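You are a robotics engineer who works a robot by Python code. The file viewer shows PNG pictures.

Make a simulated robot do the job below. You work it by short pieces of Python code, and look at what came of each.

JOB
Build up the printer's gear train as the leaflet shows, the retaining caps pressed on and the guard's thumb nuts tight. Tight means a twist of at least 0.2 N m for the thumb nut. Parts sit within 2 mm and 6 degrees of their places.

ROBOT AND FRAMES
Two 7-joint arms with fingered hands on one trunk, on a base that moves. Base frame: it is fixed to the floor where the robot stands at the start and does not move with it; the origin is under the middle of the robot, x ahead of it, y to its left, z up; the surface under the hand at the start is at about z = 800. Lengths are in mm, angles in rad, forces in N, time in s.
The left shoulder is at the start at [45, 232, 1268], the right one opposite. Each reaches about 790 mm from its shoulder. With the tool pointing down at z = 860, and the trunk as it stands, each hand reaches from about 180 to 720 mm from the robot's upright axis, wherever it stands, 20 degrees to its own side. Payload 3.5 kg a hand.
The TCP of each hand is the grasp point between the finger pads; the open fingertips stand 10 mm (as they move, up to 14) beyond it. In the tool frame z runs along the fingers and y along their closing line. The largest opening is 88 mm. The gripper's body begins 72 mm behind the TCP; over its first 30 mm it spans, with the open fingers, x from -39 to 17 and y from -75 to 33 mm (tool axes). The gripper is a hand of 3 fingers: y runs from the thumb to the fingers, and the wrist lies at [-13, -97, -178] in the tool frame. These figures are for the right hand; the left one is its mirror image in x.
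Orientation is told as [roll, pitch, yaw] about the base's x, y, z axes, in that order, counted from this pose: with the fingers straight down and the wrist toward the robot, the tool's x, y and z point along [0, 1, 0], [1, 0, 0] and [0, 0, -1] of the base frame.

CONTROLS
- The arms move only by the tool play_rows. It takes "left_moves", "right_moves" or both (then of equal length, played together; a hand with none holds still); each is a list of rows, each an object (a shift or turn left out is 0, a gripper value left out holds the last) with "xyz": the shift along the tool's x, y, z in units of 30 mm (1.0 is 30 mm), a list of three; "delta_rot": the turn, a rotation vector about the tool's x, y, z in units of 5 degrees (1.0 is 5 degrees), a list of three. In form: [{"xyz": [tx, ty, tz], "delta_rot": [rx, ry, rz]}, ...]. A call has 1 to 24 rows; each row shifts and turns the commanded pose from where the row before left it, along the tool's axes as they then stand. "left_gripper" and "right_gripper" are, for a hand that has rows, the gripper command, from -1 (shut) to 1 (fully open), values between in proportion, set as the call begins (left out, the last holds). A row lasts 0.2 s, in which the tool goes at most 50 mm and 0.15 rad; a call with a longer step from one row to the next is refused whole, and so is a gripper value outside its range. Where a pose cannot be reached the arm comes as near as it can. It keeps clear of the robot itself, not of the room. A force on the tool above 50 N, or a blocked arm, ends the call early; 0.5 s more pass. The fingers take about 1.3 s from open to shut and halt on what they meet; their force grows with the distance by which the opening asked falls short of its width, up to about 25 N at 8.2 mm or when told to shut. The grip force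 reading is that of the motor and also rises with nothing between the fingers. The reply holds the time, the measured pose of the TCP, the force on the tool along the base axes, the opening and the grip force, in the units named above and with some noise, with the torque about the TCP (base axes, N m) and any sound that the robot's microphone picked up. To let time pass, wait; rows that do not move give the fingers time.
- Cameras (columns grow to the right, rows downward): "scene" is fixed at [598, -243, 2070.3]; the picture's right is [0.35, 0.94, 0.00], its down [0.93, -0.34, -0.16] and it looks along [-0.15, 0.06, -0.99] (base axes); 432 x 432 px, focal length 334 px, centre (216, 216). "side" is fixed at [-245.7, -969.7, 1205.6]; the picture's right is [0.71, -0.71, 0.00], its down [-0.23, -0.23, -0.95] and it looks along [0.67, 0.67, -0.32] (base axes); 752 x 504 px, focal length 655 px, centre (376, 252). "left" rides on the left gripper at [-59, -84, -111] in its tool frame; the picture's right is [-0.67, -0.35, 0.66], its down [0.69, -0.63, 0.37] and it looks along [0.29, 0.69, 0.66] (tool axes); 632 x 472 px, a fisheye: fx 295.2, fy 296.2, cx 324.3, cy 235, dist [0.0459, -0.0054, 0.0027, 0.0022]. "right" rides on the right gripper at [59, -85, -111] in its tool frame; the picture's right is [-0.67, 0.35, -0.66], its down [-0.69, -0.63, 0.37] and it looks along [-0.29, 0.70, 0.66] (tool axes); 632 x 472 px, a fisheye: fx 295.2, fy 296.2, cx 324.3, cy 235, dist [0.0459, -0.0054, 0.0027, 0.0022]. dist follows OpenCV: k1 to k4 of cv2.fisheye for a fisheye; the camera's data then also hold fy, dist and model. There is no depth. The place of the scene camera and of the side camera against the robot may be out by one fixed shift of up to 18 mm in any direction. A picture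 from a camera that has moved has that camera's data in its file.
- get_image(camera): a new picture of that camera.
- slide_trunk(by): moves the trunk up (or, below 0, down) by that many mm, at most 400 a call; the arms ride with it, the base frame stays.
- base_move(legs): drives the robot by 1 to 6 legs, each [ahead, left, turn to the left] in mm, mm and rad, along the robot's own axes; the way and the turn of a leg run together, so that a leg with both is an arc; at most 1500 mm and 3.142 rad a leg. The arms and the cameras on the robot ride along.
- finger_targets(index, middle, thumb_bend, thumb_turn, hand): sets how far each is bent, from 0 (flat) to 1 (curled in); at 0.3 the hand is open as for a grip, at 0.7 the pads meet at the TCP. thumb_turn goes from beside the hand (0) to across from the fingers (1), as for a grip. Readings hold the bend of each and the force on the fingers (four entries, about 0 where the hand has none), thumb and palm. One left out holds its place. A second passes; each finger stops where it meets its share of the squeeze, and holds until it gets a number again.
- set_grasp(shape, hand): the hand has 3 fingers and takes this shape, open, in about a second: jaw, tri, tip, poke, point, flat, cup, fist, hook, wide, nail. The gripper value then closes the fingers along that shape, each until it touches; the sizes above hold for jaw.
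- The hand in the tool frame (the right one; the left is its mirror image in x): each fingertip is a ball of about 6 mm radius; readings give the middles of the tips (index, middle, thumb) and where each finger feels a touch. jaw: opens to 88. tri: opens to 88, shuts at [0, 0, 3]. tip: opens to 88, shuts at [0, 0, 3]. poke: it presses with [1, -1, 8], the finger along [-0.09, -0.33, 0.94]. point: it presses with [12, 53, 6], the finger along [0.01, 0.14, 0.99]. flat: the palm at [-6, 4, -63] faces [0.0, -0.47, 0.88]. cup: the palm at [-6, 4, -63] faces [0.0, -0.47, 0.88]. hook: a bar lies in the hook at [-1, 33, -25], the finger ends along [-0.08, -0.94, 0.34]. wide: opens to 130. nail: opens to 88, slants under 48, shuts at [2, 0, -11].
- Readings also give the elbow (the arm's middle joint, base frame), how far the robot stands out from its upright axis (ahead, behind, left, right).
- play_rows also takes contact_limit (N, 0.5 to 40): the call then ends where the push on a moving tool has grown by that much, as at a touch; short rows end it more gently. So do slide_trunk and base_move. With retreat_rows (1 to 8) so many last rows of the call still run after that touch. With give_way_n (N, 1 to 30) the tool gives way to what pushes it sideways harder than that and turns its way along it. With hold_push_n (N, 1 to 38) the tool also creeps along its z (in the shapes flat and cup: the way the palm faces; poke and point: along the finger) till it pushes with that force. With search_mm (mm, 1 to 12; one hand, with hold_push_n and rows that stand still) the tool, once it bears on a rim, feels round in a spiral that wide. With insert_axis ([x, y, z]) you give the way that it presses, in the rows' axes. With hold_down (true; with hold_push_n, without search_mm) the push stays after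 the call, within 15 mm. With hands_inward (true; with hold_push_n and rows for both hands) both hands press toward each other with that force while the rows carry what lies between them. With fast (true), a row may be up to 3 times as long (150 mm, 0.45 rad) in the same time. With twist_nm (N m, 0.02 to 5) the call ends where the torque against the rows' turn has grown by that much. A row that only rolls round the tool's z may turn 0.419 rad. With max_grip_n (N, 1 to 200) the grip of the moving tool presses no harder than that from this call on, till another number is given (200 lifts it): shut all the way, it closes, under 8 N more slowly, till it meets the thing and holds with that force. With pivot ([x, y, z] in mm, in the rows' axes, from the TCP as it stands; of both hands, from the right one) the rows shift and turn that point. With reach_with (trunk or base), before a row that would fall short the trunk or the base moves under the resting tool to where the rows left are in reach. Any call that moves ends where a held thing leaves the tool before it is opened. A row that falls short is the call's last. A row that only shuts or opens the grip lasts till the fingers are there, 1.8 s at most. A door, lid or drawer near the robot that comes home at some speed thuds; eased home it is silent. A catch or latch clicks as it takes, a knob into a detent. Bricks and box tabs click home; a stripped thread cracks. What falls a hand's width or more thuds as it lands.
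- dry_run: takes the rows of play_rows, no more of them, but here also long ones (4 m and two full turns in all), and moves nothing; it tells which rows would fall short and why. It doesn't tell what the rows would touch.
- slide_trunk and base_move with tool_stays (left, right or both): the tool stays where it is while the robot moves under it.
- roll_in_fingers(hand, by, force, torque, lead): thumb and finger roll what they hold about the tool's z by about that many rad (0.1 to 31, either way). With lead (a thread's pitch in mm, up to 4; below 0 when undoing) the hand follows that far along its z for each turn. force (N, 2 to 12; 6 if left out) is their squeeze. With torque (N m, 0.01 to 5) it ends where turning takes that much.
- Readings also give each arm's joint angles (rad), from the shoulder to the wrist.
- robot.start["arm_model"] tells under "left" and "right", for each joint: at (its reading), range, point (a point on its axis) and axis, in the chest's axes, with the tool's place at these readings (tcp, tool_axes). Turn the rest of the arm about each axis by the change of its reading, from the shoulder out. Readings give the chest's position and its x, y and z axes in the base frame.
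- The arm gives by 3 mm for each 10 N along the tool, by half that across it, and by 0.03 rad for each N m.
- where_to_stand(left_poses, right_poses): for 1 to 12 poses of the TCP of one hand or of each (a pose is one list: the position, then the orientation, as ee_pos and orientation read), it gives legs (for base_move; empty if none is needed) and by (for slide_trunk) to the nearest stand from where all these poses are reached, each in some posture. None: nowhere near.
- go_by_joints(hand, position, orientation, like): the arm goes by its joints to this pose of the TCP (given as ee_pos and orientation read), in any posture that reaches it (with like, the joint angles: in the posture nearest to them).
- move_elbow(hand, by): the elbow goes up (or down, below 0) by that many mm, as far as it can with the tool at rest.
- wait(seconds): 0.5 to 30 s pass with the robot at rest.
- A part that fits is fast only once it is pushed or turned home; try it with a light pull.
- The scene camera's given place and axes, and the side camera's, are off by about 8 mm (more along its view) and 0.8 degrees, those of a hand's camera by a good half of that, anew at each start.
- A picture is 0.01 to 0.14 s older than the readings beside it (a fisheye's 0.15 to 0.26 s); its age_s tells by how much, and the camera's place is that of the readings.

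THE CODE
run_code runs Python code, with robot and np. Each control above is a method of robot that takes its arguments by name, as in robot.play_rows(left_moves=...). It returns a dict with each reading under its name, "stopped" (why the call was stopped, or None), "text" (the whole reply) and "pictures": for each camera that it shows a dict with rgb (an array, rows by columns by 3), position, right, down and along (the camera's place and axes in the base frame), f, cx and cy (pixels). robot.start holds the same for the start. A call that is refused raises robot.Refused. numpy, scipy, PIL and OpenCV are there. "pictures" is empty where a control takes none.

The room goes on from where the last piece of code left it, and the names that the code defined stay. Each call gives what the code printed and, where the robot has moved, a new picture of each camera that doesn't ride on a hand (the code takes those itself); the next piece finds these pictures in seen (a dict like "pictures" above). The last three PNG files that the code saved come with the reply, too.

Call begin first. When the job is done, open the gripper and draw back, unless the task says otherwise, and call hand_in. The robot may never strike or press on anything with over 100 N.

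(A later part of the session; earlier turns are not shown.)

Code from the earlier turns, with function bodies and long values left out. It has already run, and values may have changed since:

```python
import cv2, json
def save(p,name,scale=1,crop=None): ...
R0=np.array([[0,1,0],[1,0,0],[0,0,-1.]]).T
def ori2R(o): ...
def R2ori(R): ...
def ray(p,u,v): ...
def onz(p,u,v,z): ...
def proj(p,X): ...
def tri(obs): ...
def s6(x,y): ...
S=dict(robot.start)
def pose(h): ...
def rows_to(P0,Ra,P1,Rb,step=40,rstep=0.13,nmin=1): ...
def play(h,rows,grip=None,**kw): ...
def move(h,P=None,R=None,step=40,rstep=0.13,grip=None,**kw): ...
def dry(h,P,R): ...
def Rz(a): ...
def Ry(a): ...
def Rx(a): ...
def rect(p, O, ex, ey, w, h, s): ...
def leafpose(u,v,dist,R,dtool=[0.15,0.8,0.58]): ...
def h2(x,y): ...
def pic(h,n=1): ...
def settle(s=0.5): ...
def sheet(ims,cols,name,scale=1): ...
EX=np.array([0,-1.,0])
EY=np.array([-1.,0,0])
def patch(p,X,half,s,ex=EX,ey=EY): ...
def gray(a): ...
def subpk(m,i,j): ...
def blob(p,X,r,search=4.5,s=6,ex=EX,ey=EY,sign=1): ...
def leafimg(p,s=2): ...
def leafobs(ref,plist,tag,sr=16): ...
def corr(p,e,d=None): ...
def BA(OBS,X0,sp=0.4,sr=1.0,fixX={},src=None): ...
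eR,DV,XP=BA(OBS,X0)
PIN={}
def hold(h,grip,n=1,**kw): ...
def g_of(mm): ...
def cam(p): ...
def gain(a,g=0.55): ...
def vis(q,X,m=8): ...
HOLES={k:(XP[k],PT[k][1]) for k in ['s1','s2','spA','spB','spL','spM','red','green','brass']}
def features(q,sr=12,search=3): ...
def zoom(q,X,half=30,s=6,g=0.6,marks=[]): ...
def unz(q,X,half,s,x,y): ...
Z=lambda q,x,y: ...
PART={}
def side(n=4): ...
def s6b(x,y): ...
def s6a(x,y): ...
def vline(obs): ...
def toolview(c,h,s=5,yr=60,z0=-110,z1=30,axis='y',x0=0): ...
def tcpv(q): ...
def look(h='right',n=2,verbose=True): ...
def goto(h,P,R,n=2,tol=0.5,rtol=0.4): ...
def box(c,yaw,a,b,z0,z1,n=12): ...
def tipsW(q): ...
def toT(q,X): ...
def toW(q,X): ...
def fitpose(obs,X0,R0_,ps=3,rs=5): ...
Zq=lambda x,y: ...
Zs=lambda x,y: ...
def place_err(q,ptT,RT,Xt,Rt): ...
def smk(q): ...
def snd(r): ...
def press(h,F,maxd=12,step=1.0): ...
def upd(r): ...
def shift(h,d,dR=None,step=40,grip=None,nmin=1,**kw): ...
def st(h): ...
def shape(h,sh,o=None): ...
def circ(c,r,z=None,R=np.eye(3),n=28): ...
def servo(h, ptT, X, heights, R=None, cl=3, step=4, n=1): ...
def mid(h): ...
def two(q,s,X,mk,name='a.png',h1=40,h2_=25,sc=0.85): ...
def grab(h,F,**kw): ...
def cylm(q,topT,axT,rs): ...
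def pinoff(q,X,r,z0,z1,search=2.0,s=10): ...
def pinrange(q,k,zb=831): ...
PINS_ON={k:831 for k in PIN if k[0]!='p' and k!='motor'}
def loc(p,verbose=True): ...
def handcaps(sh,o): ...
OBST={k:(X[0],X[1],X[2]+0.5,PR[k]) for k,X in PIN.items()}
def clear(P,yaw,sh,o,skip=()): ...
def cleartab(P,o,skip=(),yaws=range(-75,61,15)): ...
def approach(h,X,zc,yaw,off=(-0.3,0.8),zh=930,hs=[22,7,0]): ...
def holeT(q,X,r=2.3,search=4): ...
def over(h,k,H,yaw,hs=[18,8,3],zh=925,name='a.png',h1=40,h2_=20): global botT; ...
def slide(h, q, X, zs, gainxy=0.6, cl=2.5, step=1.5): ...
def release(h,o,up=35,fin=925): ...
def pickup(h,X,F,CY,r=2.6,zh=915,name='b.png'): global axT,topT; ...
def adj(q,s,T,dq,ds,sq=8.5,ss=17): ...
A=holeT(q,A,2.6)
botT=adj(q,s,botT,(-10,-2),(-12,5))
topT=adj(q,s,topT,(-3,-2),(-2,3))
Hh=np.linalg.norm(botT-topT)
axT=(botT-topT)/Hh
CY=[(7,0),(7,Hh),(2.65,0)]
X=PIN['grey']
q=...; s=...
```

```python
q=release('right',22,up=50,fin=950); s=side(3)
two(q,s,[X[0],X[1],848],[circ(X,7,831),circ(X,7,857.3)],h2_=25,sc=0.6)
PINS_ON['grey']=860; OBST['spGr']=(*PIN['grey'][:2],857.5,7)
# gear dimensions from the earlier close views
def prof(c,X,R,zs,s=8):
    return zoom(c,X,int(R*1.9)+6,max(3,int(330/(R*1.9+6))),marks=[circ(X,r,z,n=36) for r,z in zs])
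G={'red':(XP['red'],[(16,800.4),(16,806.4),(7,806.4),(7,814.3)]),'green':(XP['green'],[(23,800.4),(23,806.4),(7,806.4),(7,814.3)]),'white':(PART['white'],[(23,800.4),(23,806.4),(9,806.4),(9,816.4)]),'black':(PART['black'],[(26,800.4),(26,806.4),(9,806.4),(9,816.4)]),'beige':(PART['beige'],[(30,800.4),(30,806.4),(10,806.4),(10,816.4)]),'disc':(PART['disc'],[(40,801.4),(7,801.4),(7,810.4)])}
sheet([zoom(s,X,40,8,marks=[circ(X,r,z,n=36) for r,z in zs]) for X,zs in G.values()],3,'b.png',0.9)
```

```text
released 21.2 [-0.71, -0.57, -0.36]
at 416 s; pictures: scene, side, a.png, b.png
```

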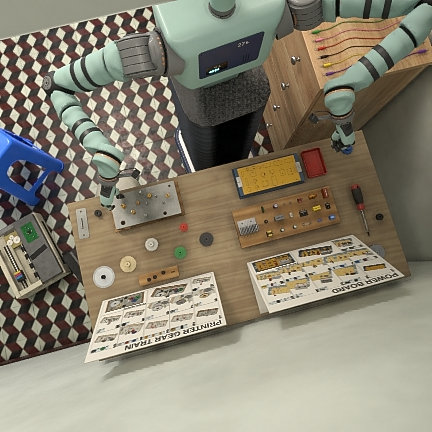

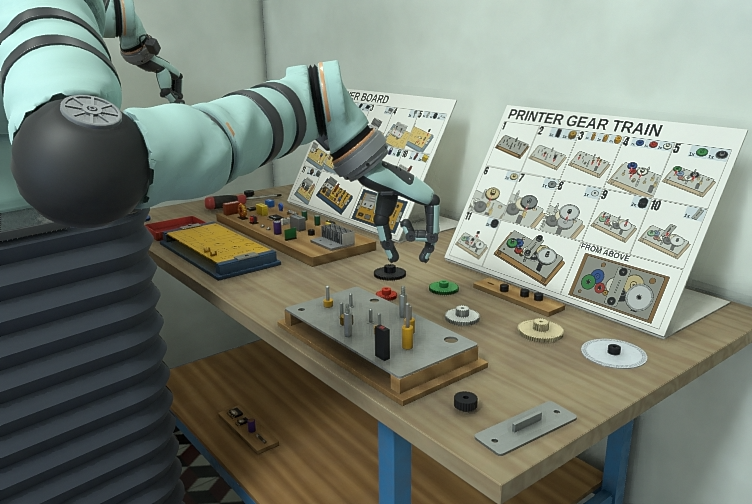

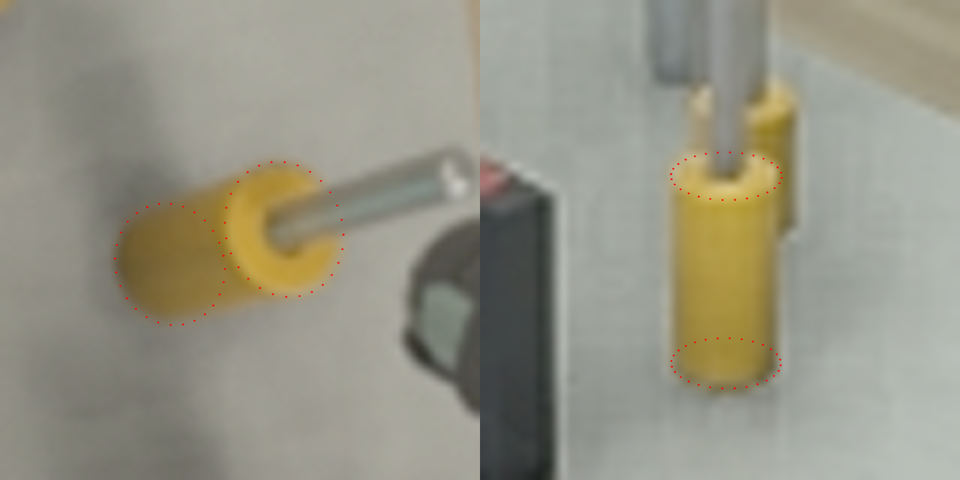

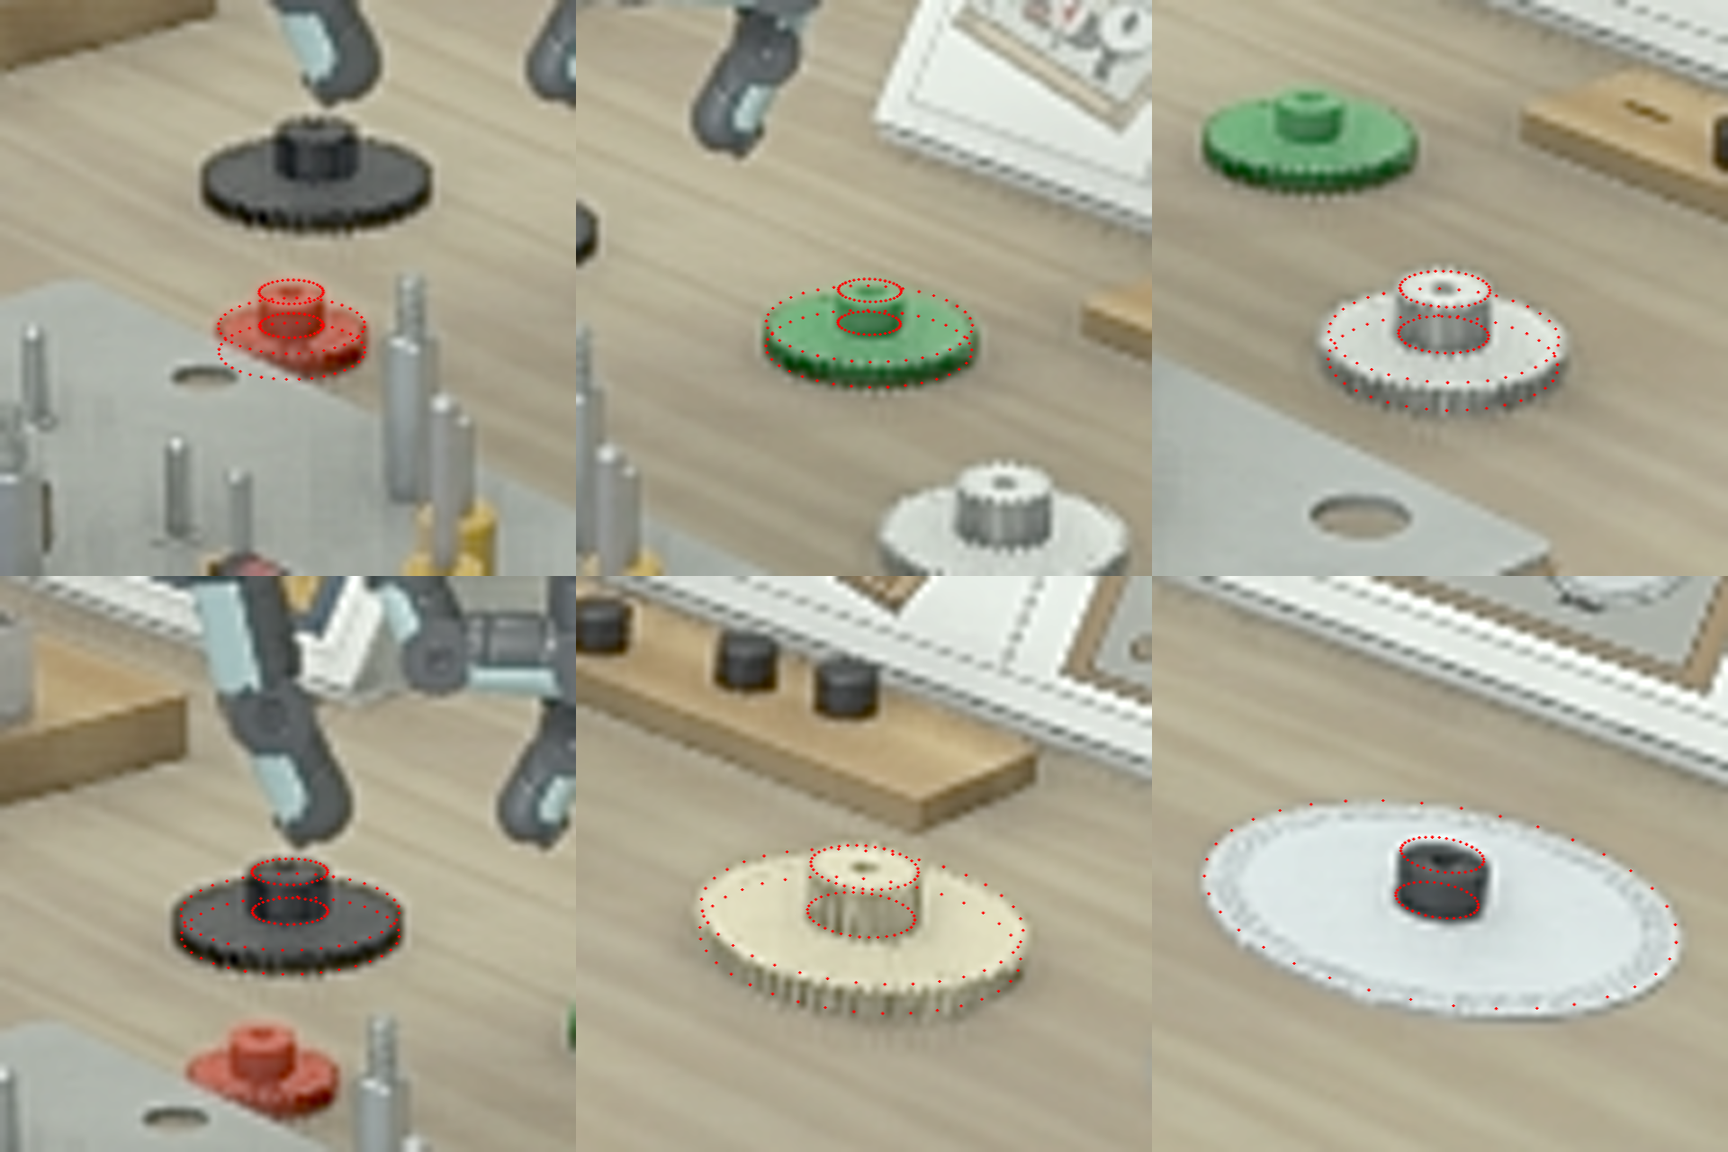

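```python
for k,z in [('red',846),('white',848),('blue',848)]:
    print(k,' '.join(f'{y}:{clear([*PIN[k][:2],z],y,"tip",26,[k])}' for y in range(-60,31,15)).replace('np.float64',''))
hold('right',g_of(20),3)
A=XP['red'].copy(); HOLES.pop('red')
q=approach('right',A,812.6,-20,off=(0.4,0),hs=[22,8,3,0]); print(S['right_fingertips'],S['right_elbow'])
s=side(2); mk=[circ(A,7),circ(A,7,806.2),circ(A,17,806.2),tipsW(q)]; two(q,s,A,mk,sc=0.6)
```

```text
red -60:((6.3), 'brassG') -45:((10.8), 'brassG') -30:((15.0), 'brassG') -15:((11.9), 'brassG') 0:((7.4), 'brassG') 15:((2.7), 'brassG') 30:((-2.1), 'brassG')
white -60:((2.0), 'brassG') -45:((-0.5), 'brassG') -30:((-0.6), 'brassG') -15:((1.7), 'brassG') 0:((5.6), 'brassG') 15:((8.5), 'postN') 30:((10.1), 'spK')
blue -60:((-0.9), 'green') -45:((-4.0), 'green') -30:((0.1), 'green') -15:((6.5), 'spG') 0:((10.8), 'spG') 15:((7.2), 'red') 30:((5.6), 'red')
  at [-0.28 -0.41 21.68] d [-0.17  0.38  0.02] F [-0.1, 0.02, -0.39]
  at [-1.06  0.23  7.52] d [-0.4   1.24 -0.43] F [-0.11, -0.13, -0.04]
  at [-0.02 -0.43  3.24] d [-0.13  0.97 -1.13] F [-0.31, -0.02, -0.31]
  at [ 0.13  0.07 -0.22] d [-0.46  0.55  0.01] F [0.31, -0.2, 0.17]
[[-0.2, 16.1, 4.3], [-7.5, -3.7, -40.8], [0.2, -16.7, 1.5]] [91.1, -436.5, 1019.1]
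at 427 s; pictures: scene, side, a.png
```

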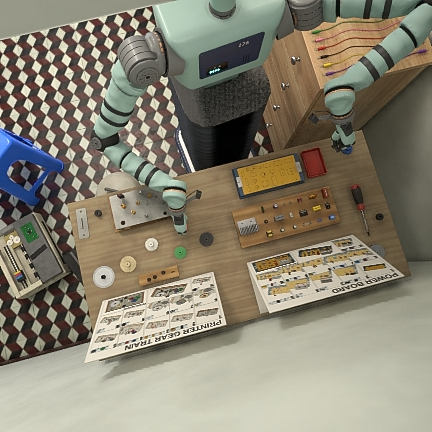

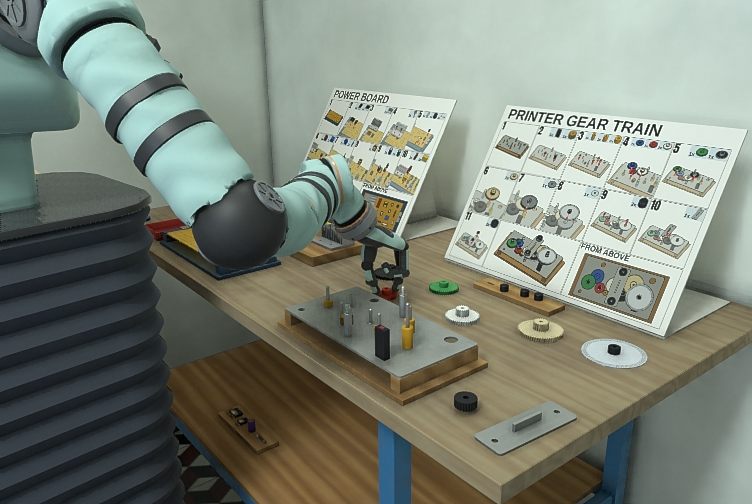

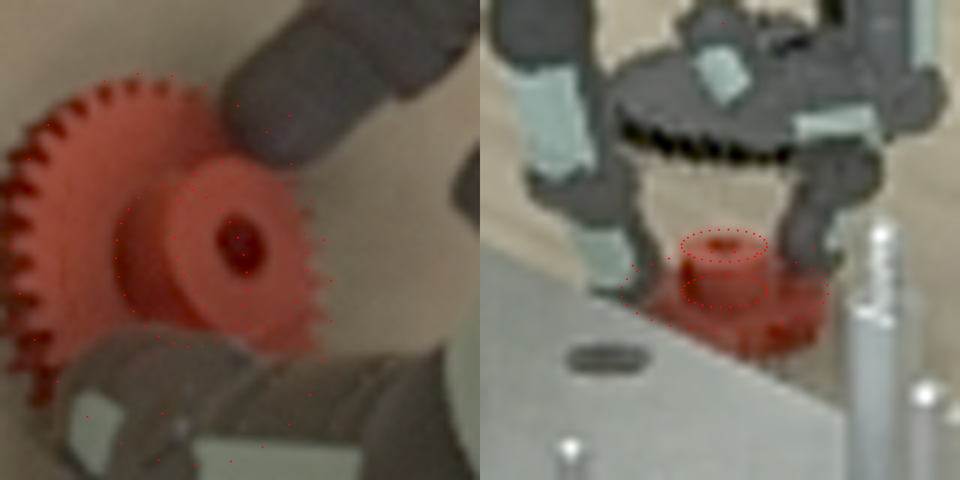

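```python
def zoom(q,X,half=30,s=6,g=0.6,marks=[]):
    u,v=np.round(proj(q,X)).astype(int); a=np.pad(q['rgb'],((half*2,)*2,(half*2,)*2,(0,0)))[v+half:v+3*half,u+half:u+3*half]
    im=cv2.resize(gain(a,g),None,fx=s,fy=s,interpolation=cv2.INTER_CUBIC)
    for m in marks:
        for a in np.atleast_2d(proj(q,m)):
            x,y=(a-[u-half,v-half]+0.5)*s-0.5; cv2.circle(im,(int(round(x*4)),int(round(y*4))),6,(255,0,255),-1,cv2.LINE_AA,2)
    return im
CY=[(7,0),(17,13.8),(17,8.1),(2.65,0)]
q,s=pickup('right',A,8,CY,zh=925)
PINS_ON.pop('red')
q,s=over('right','red',13.8,-20,hs=[30,18,9],h1=50,h2_=25)
```

```text
grip 11.6 [[-0.6, 11.0, 3.5], [-7.2, -3.1, -47.4], [-0.2, -13.6, 1.9]] [7.4, 0.1, 0.0, 0.0, 9.7, 0.0] [[-1.0, 12.3, 10.4], None, [0.0, -12.6, 4.3]] [0.01, 0.25, 1.14]
  hole (array([ 429.2 , -303.53,  814.22]), 20.6)
prior [ 0.24 -1.3   1.35] topT [ 0.38 -3.31  1.35]
STOP stopped in row 4 (right hand): the held thing left the tool; the commanded pose is now the measured one
  hole None
drift [0. 0. 0.] 0.1
  at [ 0.5  -0.33 30.72] d [-0.34  0.84 -0.11] F [-0.13, -0.23, -0.4]
  at [ 0.01 -0.28 17.86] d [-0.1   0.95 -0.76] F [-0.22, 0.14, 0.1]
  at [ 0.28 -0.2   8.05] d [-0.44  0.62 -0.18] F [0.33, -0.1, -0.14]
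elbow [-52.1, -487.3, 1078.3]
at 443 s; pictures: scene, side, b.png, a.png
```

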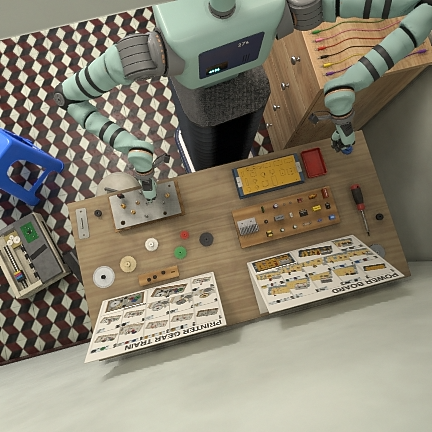

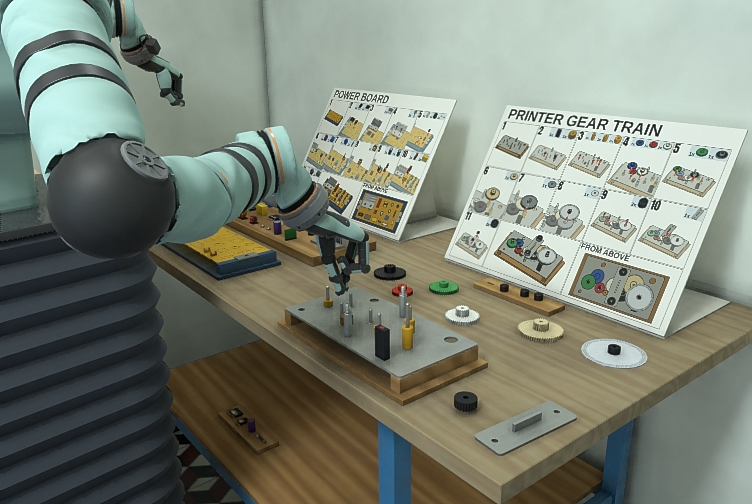

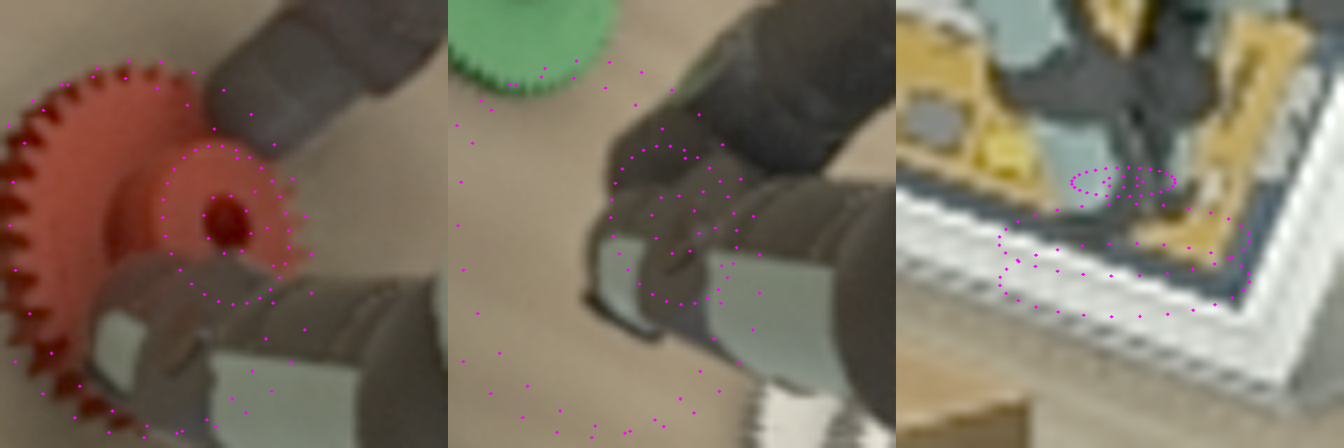

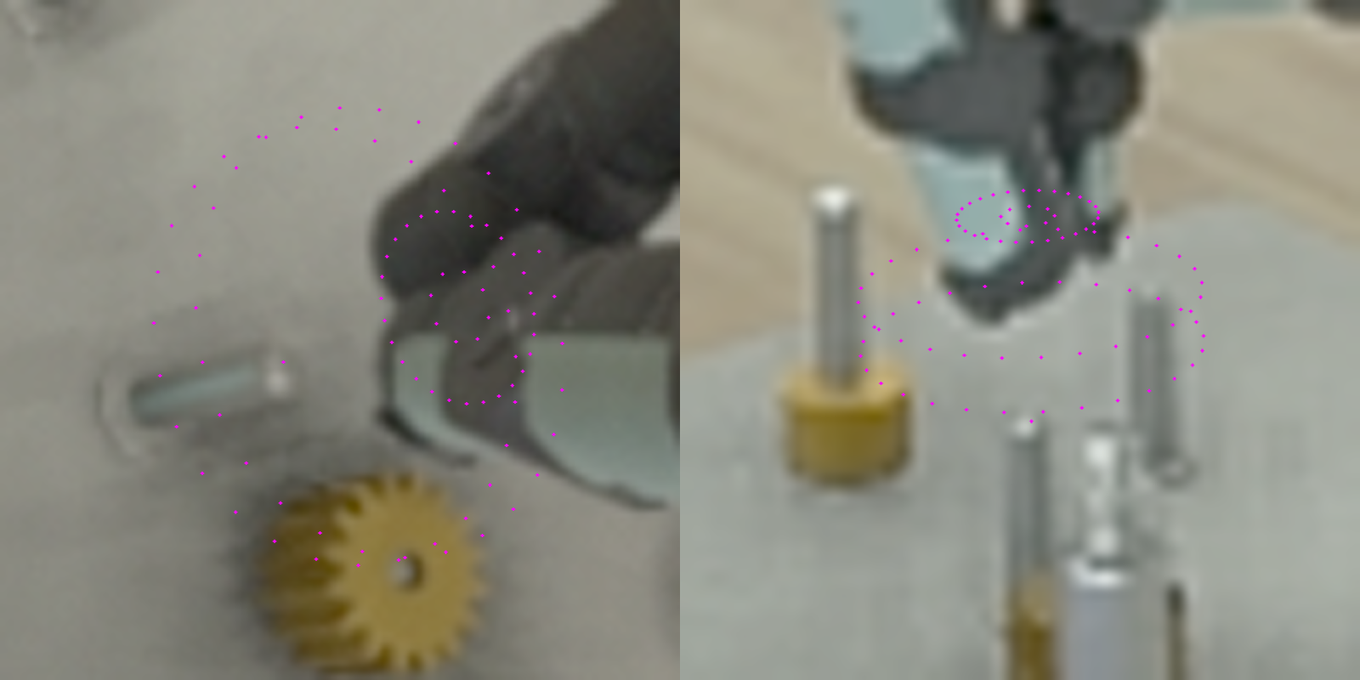

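```python
move('right',[pose('right')[0][0],pose('right')[0][1],930]); hold('right',g_of(17),3)
move('right',[455,-310,930],Rz(-20)@R0); move('right',[455,-320,870],Rz(-20)@R0)
q=look(); 
a=patch(q,[455,-305,814.2],45,4).astype(float); m=(a[...,0]-a[...,1])>45; ys,xs=np.nonzero(m); A=np.array([455,-305,814.2])+(xs.mean()/4-45)*EX+(ys.mean()/4-45)*EY; print(A)
A=holeT(q,A+[3,0,0],2.6,6)
s=side(2); two(q,s,A,[circ(A,7),circ(A,17,806.2)],sc=0.6)
```

```text
loc n 31 [] pins [] [] d [-0.2   0.77 -0.53 -0.14  0.74  0.62]
  tcp vis [ 455.56 -319.37  870.08] [ -0.02  -0.16 -20.07] read [ 456.2 -320.3  870.6]
[ 457.83 -308.12  814.2 ]
  hole (array([ 460.66, -312.31,  814.2 ]), 40.1)
at 450 s; pictures: scene, side, a.png
```

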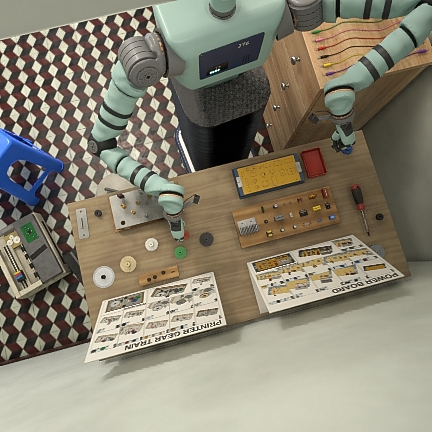

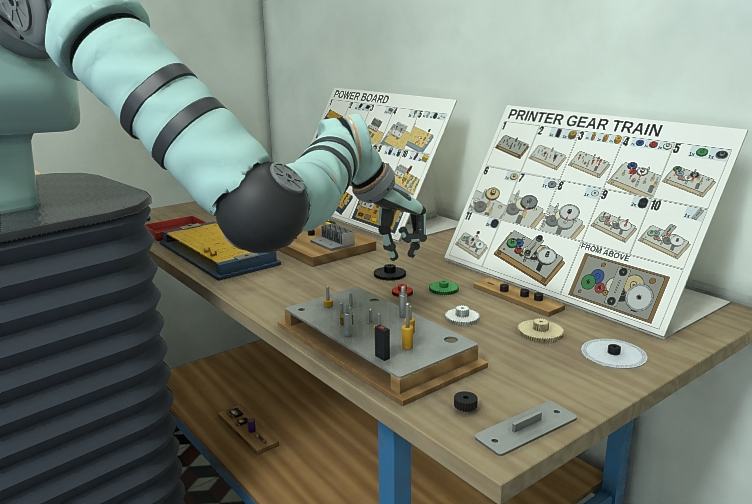

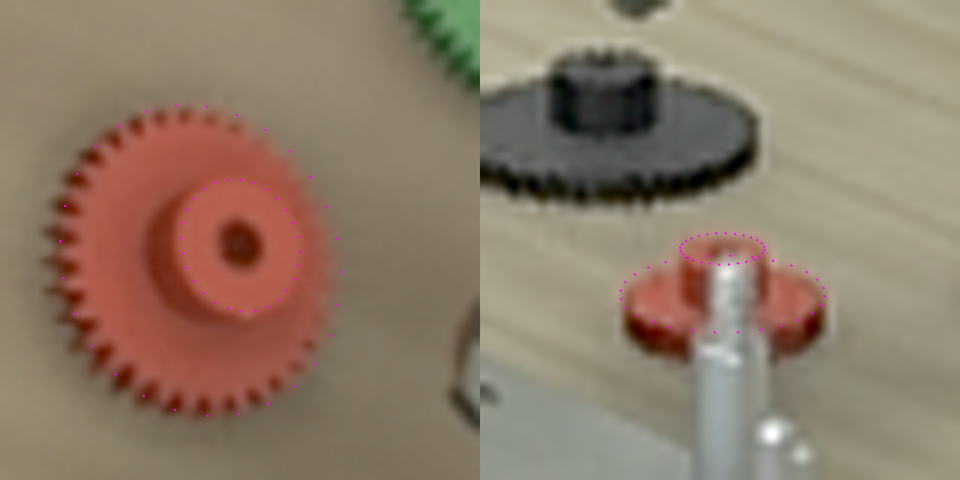

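```python
print(S['right_fingertips'],S['right_opening'])
q=approach('right',A,814.2,-20,off=(0.2,0),zh=870,hs=[20,10,4,0]); print(S['right_fingertips'],S.get('right_touch'),S['right_finger forces'],tipsW(q))
grab('right',2.5); q=look(verbose=False); print(tipsW(q))
s=side(2); mk=[circ(A,7.3),circ(A,17,806.2),tipsW(q)]; two(q,s,A,mk,sc=0.6)
```

```text
[[-0.4, 13.9, 2.3], [-7.0, -3.2, -40.6], [0.2, -14.0, 1.7]] 18.6
  at [-0.93 -1.32 20.57] d [0.15 0.74 0.04] F [0.34, -0.01, 0.17]
  at [ 0.02  0.39 10.46] d [ 0.35  0.83 -0.14] F [0.33, -0.41, 0.14]
  at [-0.3   0.18  5.11] d [-0.08  0.15 -0.24] F [0.36, -0.01, -0.29]
  at [ 0.61  0.5  -0.42] d [-0.3   0.87 -0.61] F [-0.24, 0.39, 0.19]
[[-0.4, 13.9, 2.3], [-7.0, -3.2, -40.6], [0.2, -14.0, 1.7]] [[-1.1, 12.2, 9.6], None, [-0.3, -11.7, 4.4]] [0.0, 0.1, 0.0, 0.1, 0.0, 0.0] [[ 474.09 -317.22  813.42]
 [ 455.94 -317.5   856.4 ]
 [ 448.15 -306.95  814.14]]
grip 13.7 [[1.1, 11.9, 3.0], [-6.9, -2.9, -42.2], [-0.1, -12.3, 2.6]] [2.5, 0.0, 0.1, 0.1, 2.3, 0.0] [[0.9, 9.1, 5.2], None, [0.3, -7.1, 2.9]] [0.03, 0.34, 0.46]
[[ 472.72 -315.17  812.93]
 [ 456.24 -317.56  858.2 ]
 [ 449.62 -307.87  813.43]]
at 460 s; pictures: scene, side, a.png
```

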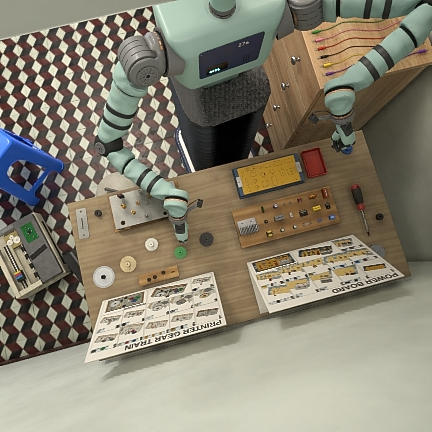

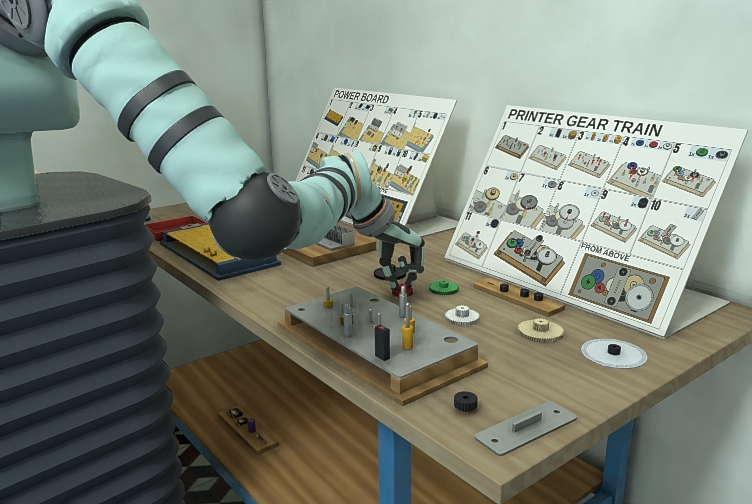

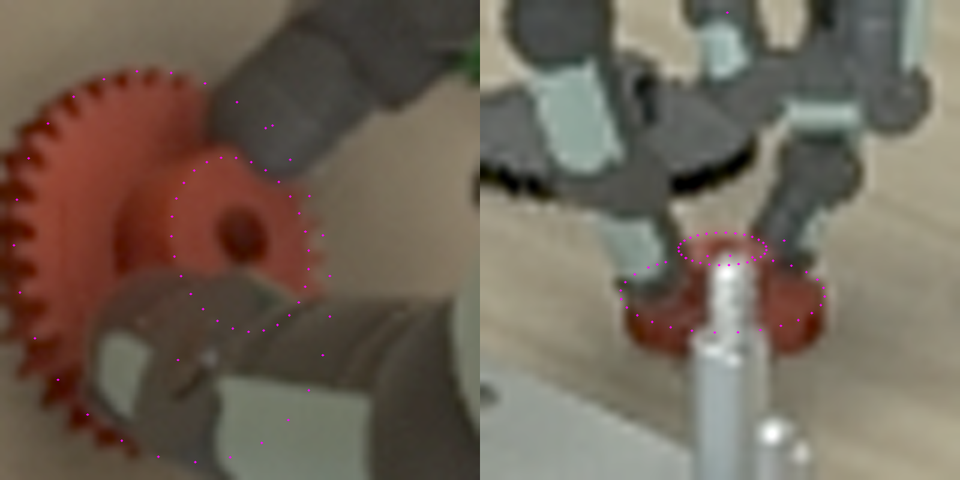

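```python
def pickup(h,X,F,CY,r=2.6,zh=915,name='b.png',half=40):
    global topT,axT
    grab(h,F); q=look(h,2,False); T0=toT(q,X); m=mid(h); T0[1]=m[1]
    H=holeT(q,toW(q,T0),r,2.5); topT=toT(q,H); axT=q['Rv'].T@np.array([0,0,-1.]); print('prior',T0,'topT',topT)
    i1=zoom(q,H,half,560//(2*half),marks=cylm(q,topT,axT,CY)); o0=S[h+'_opening']
    rr=shift(h,[0,0,5],step=2.5); settle(1.0); print('test lift',S[h+'_opening'],S[h+'_finger forces'],S.get(h+'_touch'))
    ok=not rr['stopped'] and abs(S[h+'_opening']-o0)<2.5
    if ok:
        rr=shift(h,[0,0,20],step=5); ok=not rr['stopped']
    if ok: shift(h,[0,0,zh-pose(h)[0][2]],step=25)
    q=look(h,2,False); s=side(3); H=toW(q,topT); print('drift',holeT(q,H,r,2.5)-H, S[h+'_opening'])
    sheet([i1,zoom(q,H,half,560//(2*half),marks=cylm(q,topT,axT,CY)),zoom(s,toW(q,topT+axT*CY[1][1]/2),half//2,560//half,marks=cylm(q,topT,axT,CY))],3,name,0.8)
    assert ok,'grip changed'
    return q,s
CY=[(7.3,0),(17,13.8),(17,8.1),(2.65,0)]
q,s=pickup('right',A,7,CY,zh=925)
q,s=over('right','red',13.8,-20,hs=[30,18,9],h1=50,h2_=25)
```

```text
grip 13.4 [[1.8, 10.6, 2.8], [-7.0, -2.8, -48.2], [0.3, -11.0, 2.4]] [6.2, 0.1, 0.0, 0.1, 6.3, 0.1] [[0.2, 7.5, 3.3], None, [1.6, -6.7, 2.4]] [0.14, 0.05, 0.33]
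  hole (array([ 461.  , -312.38,  814.2 ]), 16.8)
prior [-0.44 -0.2   1.66] topT [-0.37 -0.11  1.66]
test lift 13.4 [6.1, 0.0, 0.0, 0.1, 6.2, 0.1] [[-0.4, 7.5, 3.2], None, [0.5, -6.9, 1.9]]
  hole (array([ 461.62, -312.23,  923.18]), 18.0)
drift [ 0.6  -0.13  0.  ] 10.2
  at [ 0.07 -1.62 31.87] d [-0.07  0.7  -0.26] F [0.06, -0.09, -0.27]
  at [ 0.46  0.89 18.68] d [-1.22  0.55 -0.43] F [0.11, 0.0, 0.05]
  at [-0.69 -0.4   9.41] d [-0.61  0.86  0.08] F [-0.12, -0.12, -0.22]
elbow [-51.6, -491.7, 1085.8]
at 474 s; pictures: scene, side, b.png, a.png
```

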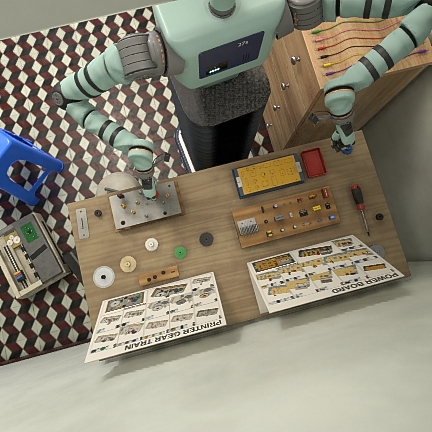

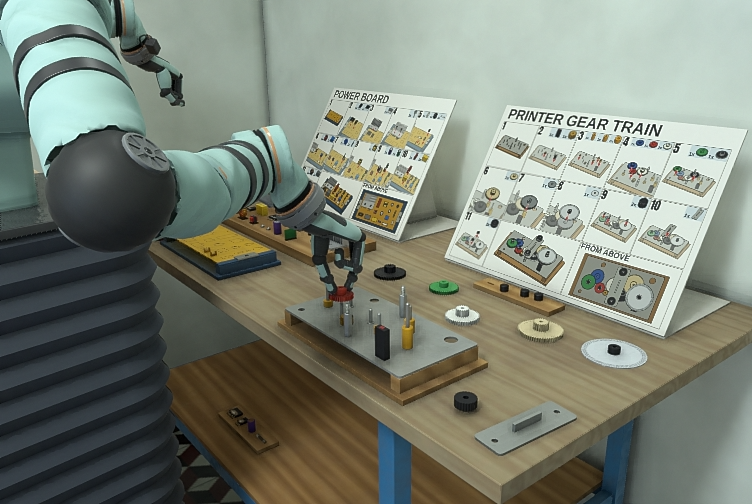

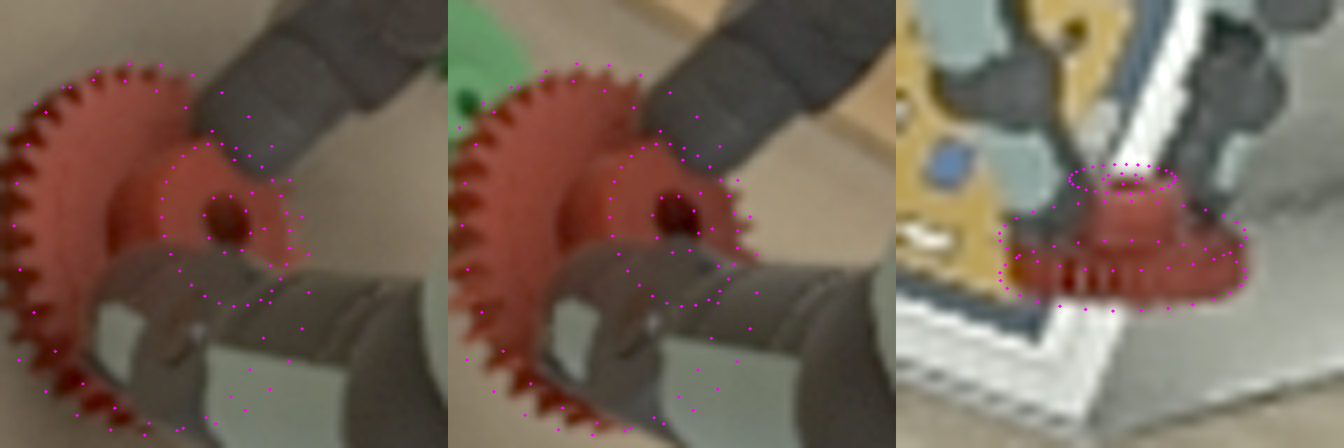

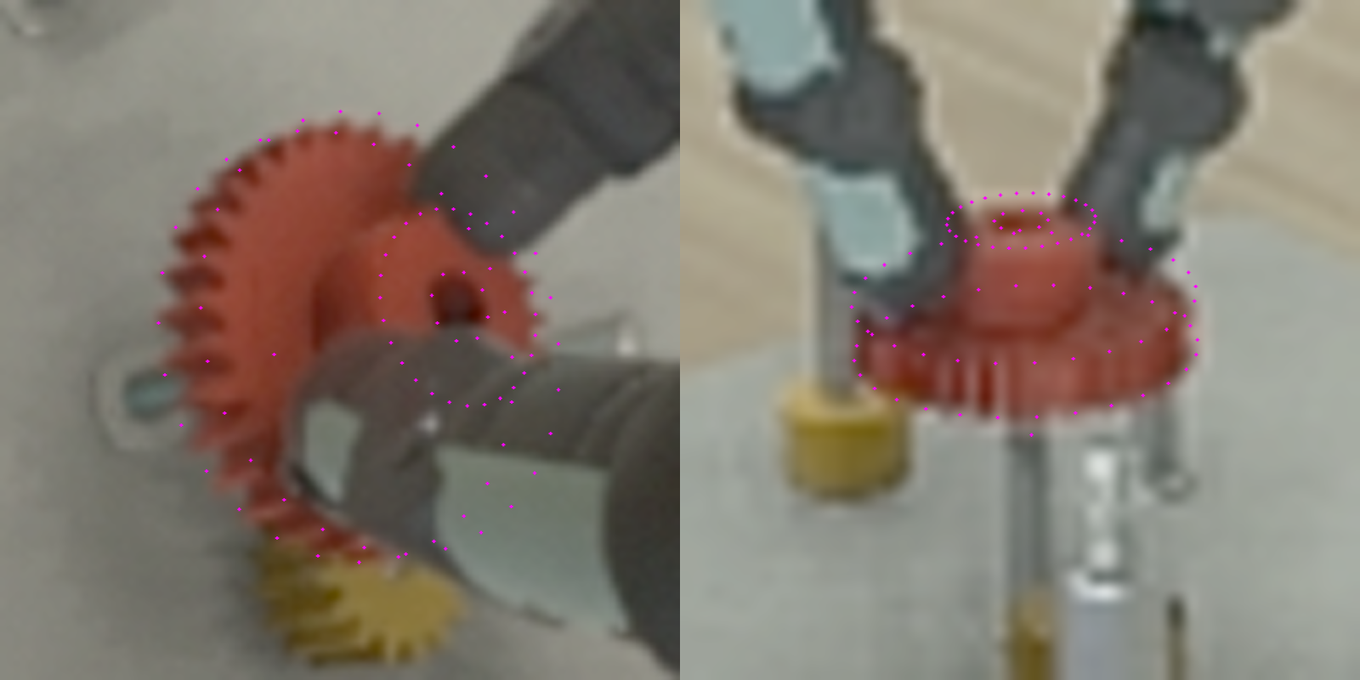

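```python
X=PIN['red']
q=servo('right',botT,X,[5,2.5],None,step=2)
q=slide('right',q,X,[847,842,837,833,828],cl=3.5,step=1.2)
s=side(3); two(q,s,toW(q,botT),cylm(q,topT,axT,CY)+[X],'b.png',h1=50,h2_=25,sc=0.6)
if toW(q,botT)[2]<832.5:
    q=release('right',21,up=40); s=side(3)
    two(q,s,[X[0],X[1],838],[circ(X,17,831),circ(X,17,836.7),circ(X,7.3,844.8)],h1=50,h2_=25,sc=0.7)
```

```text
at [1.04 0.95 4.93] d [-0.69  1.22 -0.27] F [-0.05, 0.02, 0.38]
  at [ 0.52 -0.42  1.75] d [-1.15  0.79 -0.14] F [0.06, -0.15, 0.04]
  bottom [-0.62 -0.4 ] 847.8 F [0.08, 0.37, -0.28] open 9.9
  bottom [ 0.12 -0.23] 841.0 F [-0.42, 0.09, -0.43] open 9.9
  bottom [-0.3  -0.73] 837.7 F [0.0, 0.65, 0.0] open 9.9
  bottom [-0.15  0.33] 832.9 F [0.43, -0.31, 0.13] open 9.9
STOP stopped in row 4 (right hand): the force on the tool changed by as much as was asked; the commanded pose now l
  bottom [-0.23  0.52] 831.5 F [0.42, -0.79, 0.41] open 9.9
released 20.9 [0.07, -0.49, 0.16]
at 491 s; pictures: scene, side, b.png, a.png
```

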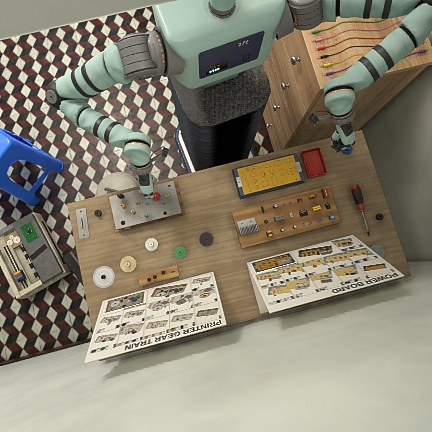

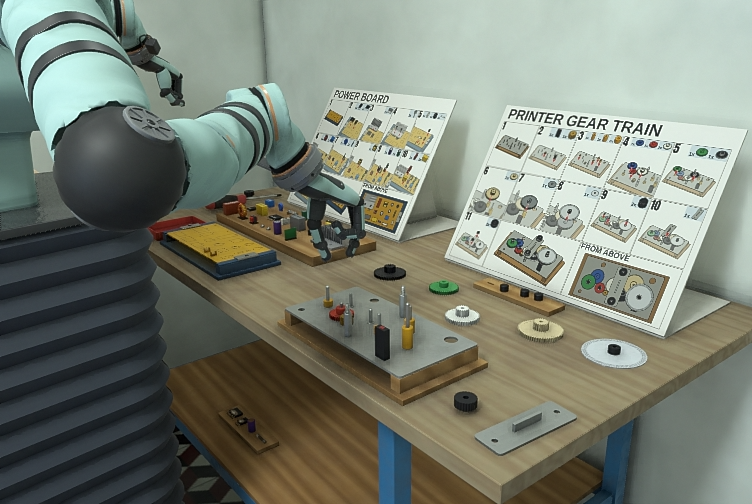

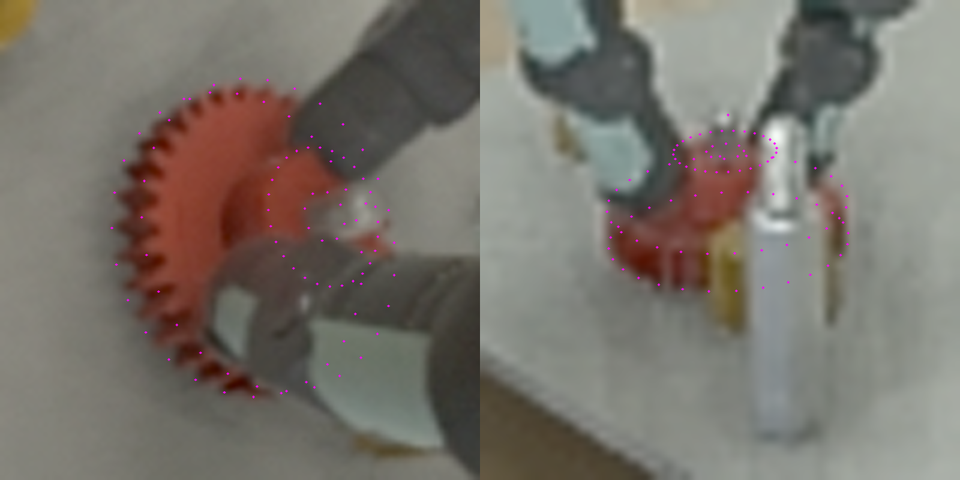

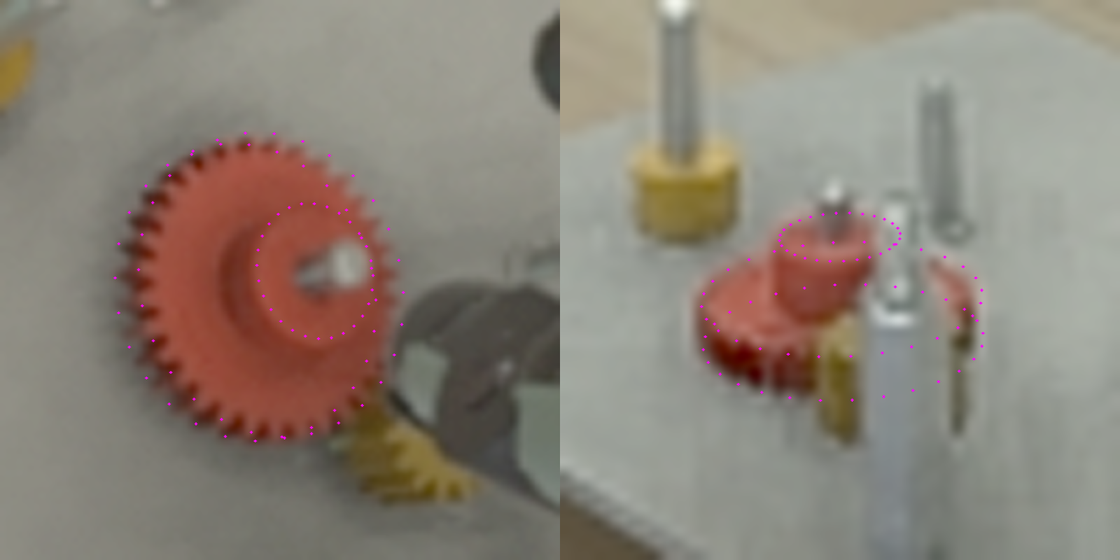

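```python
OBST['redG']=(*PIN['red'][:2],837,17); OBST['redH']=(*PIN['red'][:2],845,7.3)
hold('right',g_of(25),3)
A=PART['white'].copy(); A[2]=816.3
q=approach('right',A,813.9,12,off=(0.2,0),hs=[22,10,4,0]); A=holeT(q,A,2.6); print(toT(q,A),S['right_fingertips'],S.get('right_touch'),tipsW(q)[:,2])
grab('right',3)
CY=[(10,0),(25,15.9),(25,10.2),(2.65,0)]
q,s=pickup('right',A,8,CY,zh=925,half=56)
PINS_ON.pop('white')
q,s=over('right','white',15.9,12,hs=[32,20,10],h1=66,h2_=33)
```

```text
at [-1.08 -0.42 21.65] d [ 0.47  0.25 -0.12] F [-0.03, -0.16, 0.11]
  at [-0.13  1.32 10.12] d [ 0.95 -0.02 -0.14] F [0.24, 0.24, -0.09]
  at [-0.75 -0.57  3.95] d [0.39 0.38 0.04] F [0.16, -0.24, 0.51]
  at [-0.76 -0.1  -0.09] d [ 0.78  0.73 -0.55] F [-0.05, 0.21, -0.2]
  hole (array([ 450.21, -441.58,  816.3 ]), 46.1)
[0.31 1.34 0.11] [[0.2, 18.0, 3.0], [-7.7, -3.0, -39.0], [0.3, -19.6, 2.2]] [[0.3, 6.4, 3.5], None, [0.0, -6.8, 3.4]] [813.38 855.38 814.24]
grip 13.2 [[0.3, 11.0, 2.6], [-6.9, -3.0, -44.2], [0.2, -13.5, 1.2]] [2.5, 0.0, 0.0, 0.0, 2.4, 0.1] [[0.3, 6.4, 4.3], None, [-0.1, -9.2, 2.0]] [-0.29, 0.13, 0.17]
grip 10.9 [[-0.8, 10.5, 3.6], [-6.8, -2.5, -49.0], [0.2, -12.8, 2.5]] [7.8, 0.0, 0.1, 0.0, 7.8, 0.0] [[0.5, 6.7, 2.9], None, [-0.3, -9.2, 1.6]] [-0.32, 0.16, 0.13]
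  hole (array([ 448.4, -442.1,  816.3]), 33.1)
prior [ 0.4  -1.15  0.07] topT [ 0.27 -0.57  0.07]
test lift 10.9 [7.8, 0.0, 0.0, 0.0, 7.9, 0.0] [[0.2, 7.5, 3.3], None, [-0.2, -9.0, 2.1]]
  hole (array([ 449.7 , -441.84,  924.91]), 49.9)
drift [0.02 0.07 0.  ] 10.9
  at [-0.59 -0.2  31.53] d [ 0.24  0.56 -0.31] F [-0.22, -0.16, -0.29]
  at [ 0.16 -0.01 20.68] d [ 0.51  0.74 -0.47] F [-0.03, -0.08, -0.4]
  at [-0.25  0.44  9.12] d [ 0.25  0.86 -0.13] F [-0.29, 0.17, -0.13]
elbow [-47.0, -517.2, 1148.2]
at 517 s; pictures: scene, side, b.png, a.png
```

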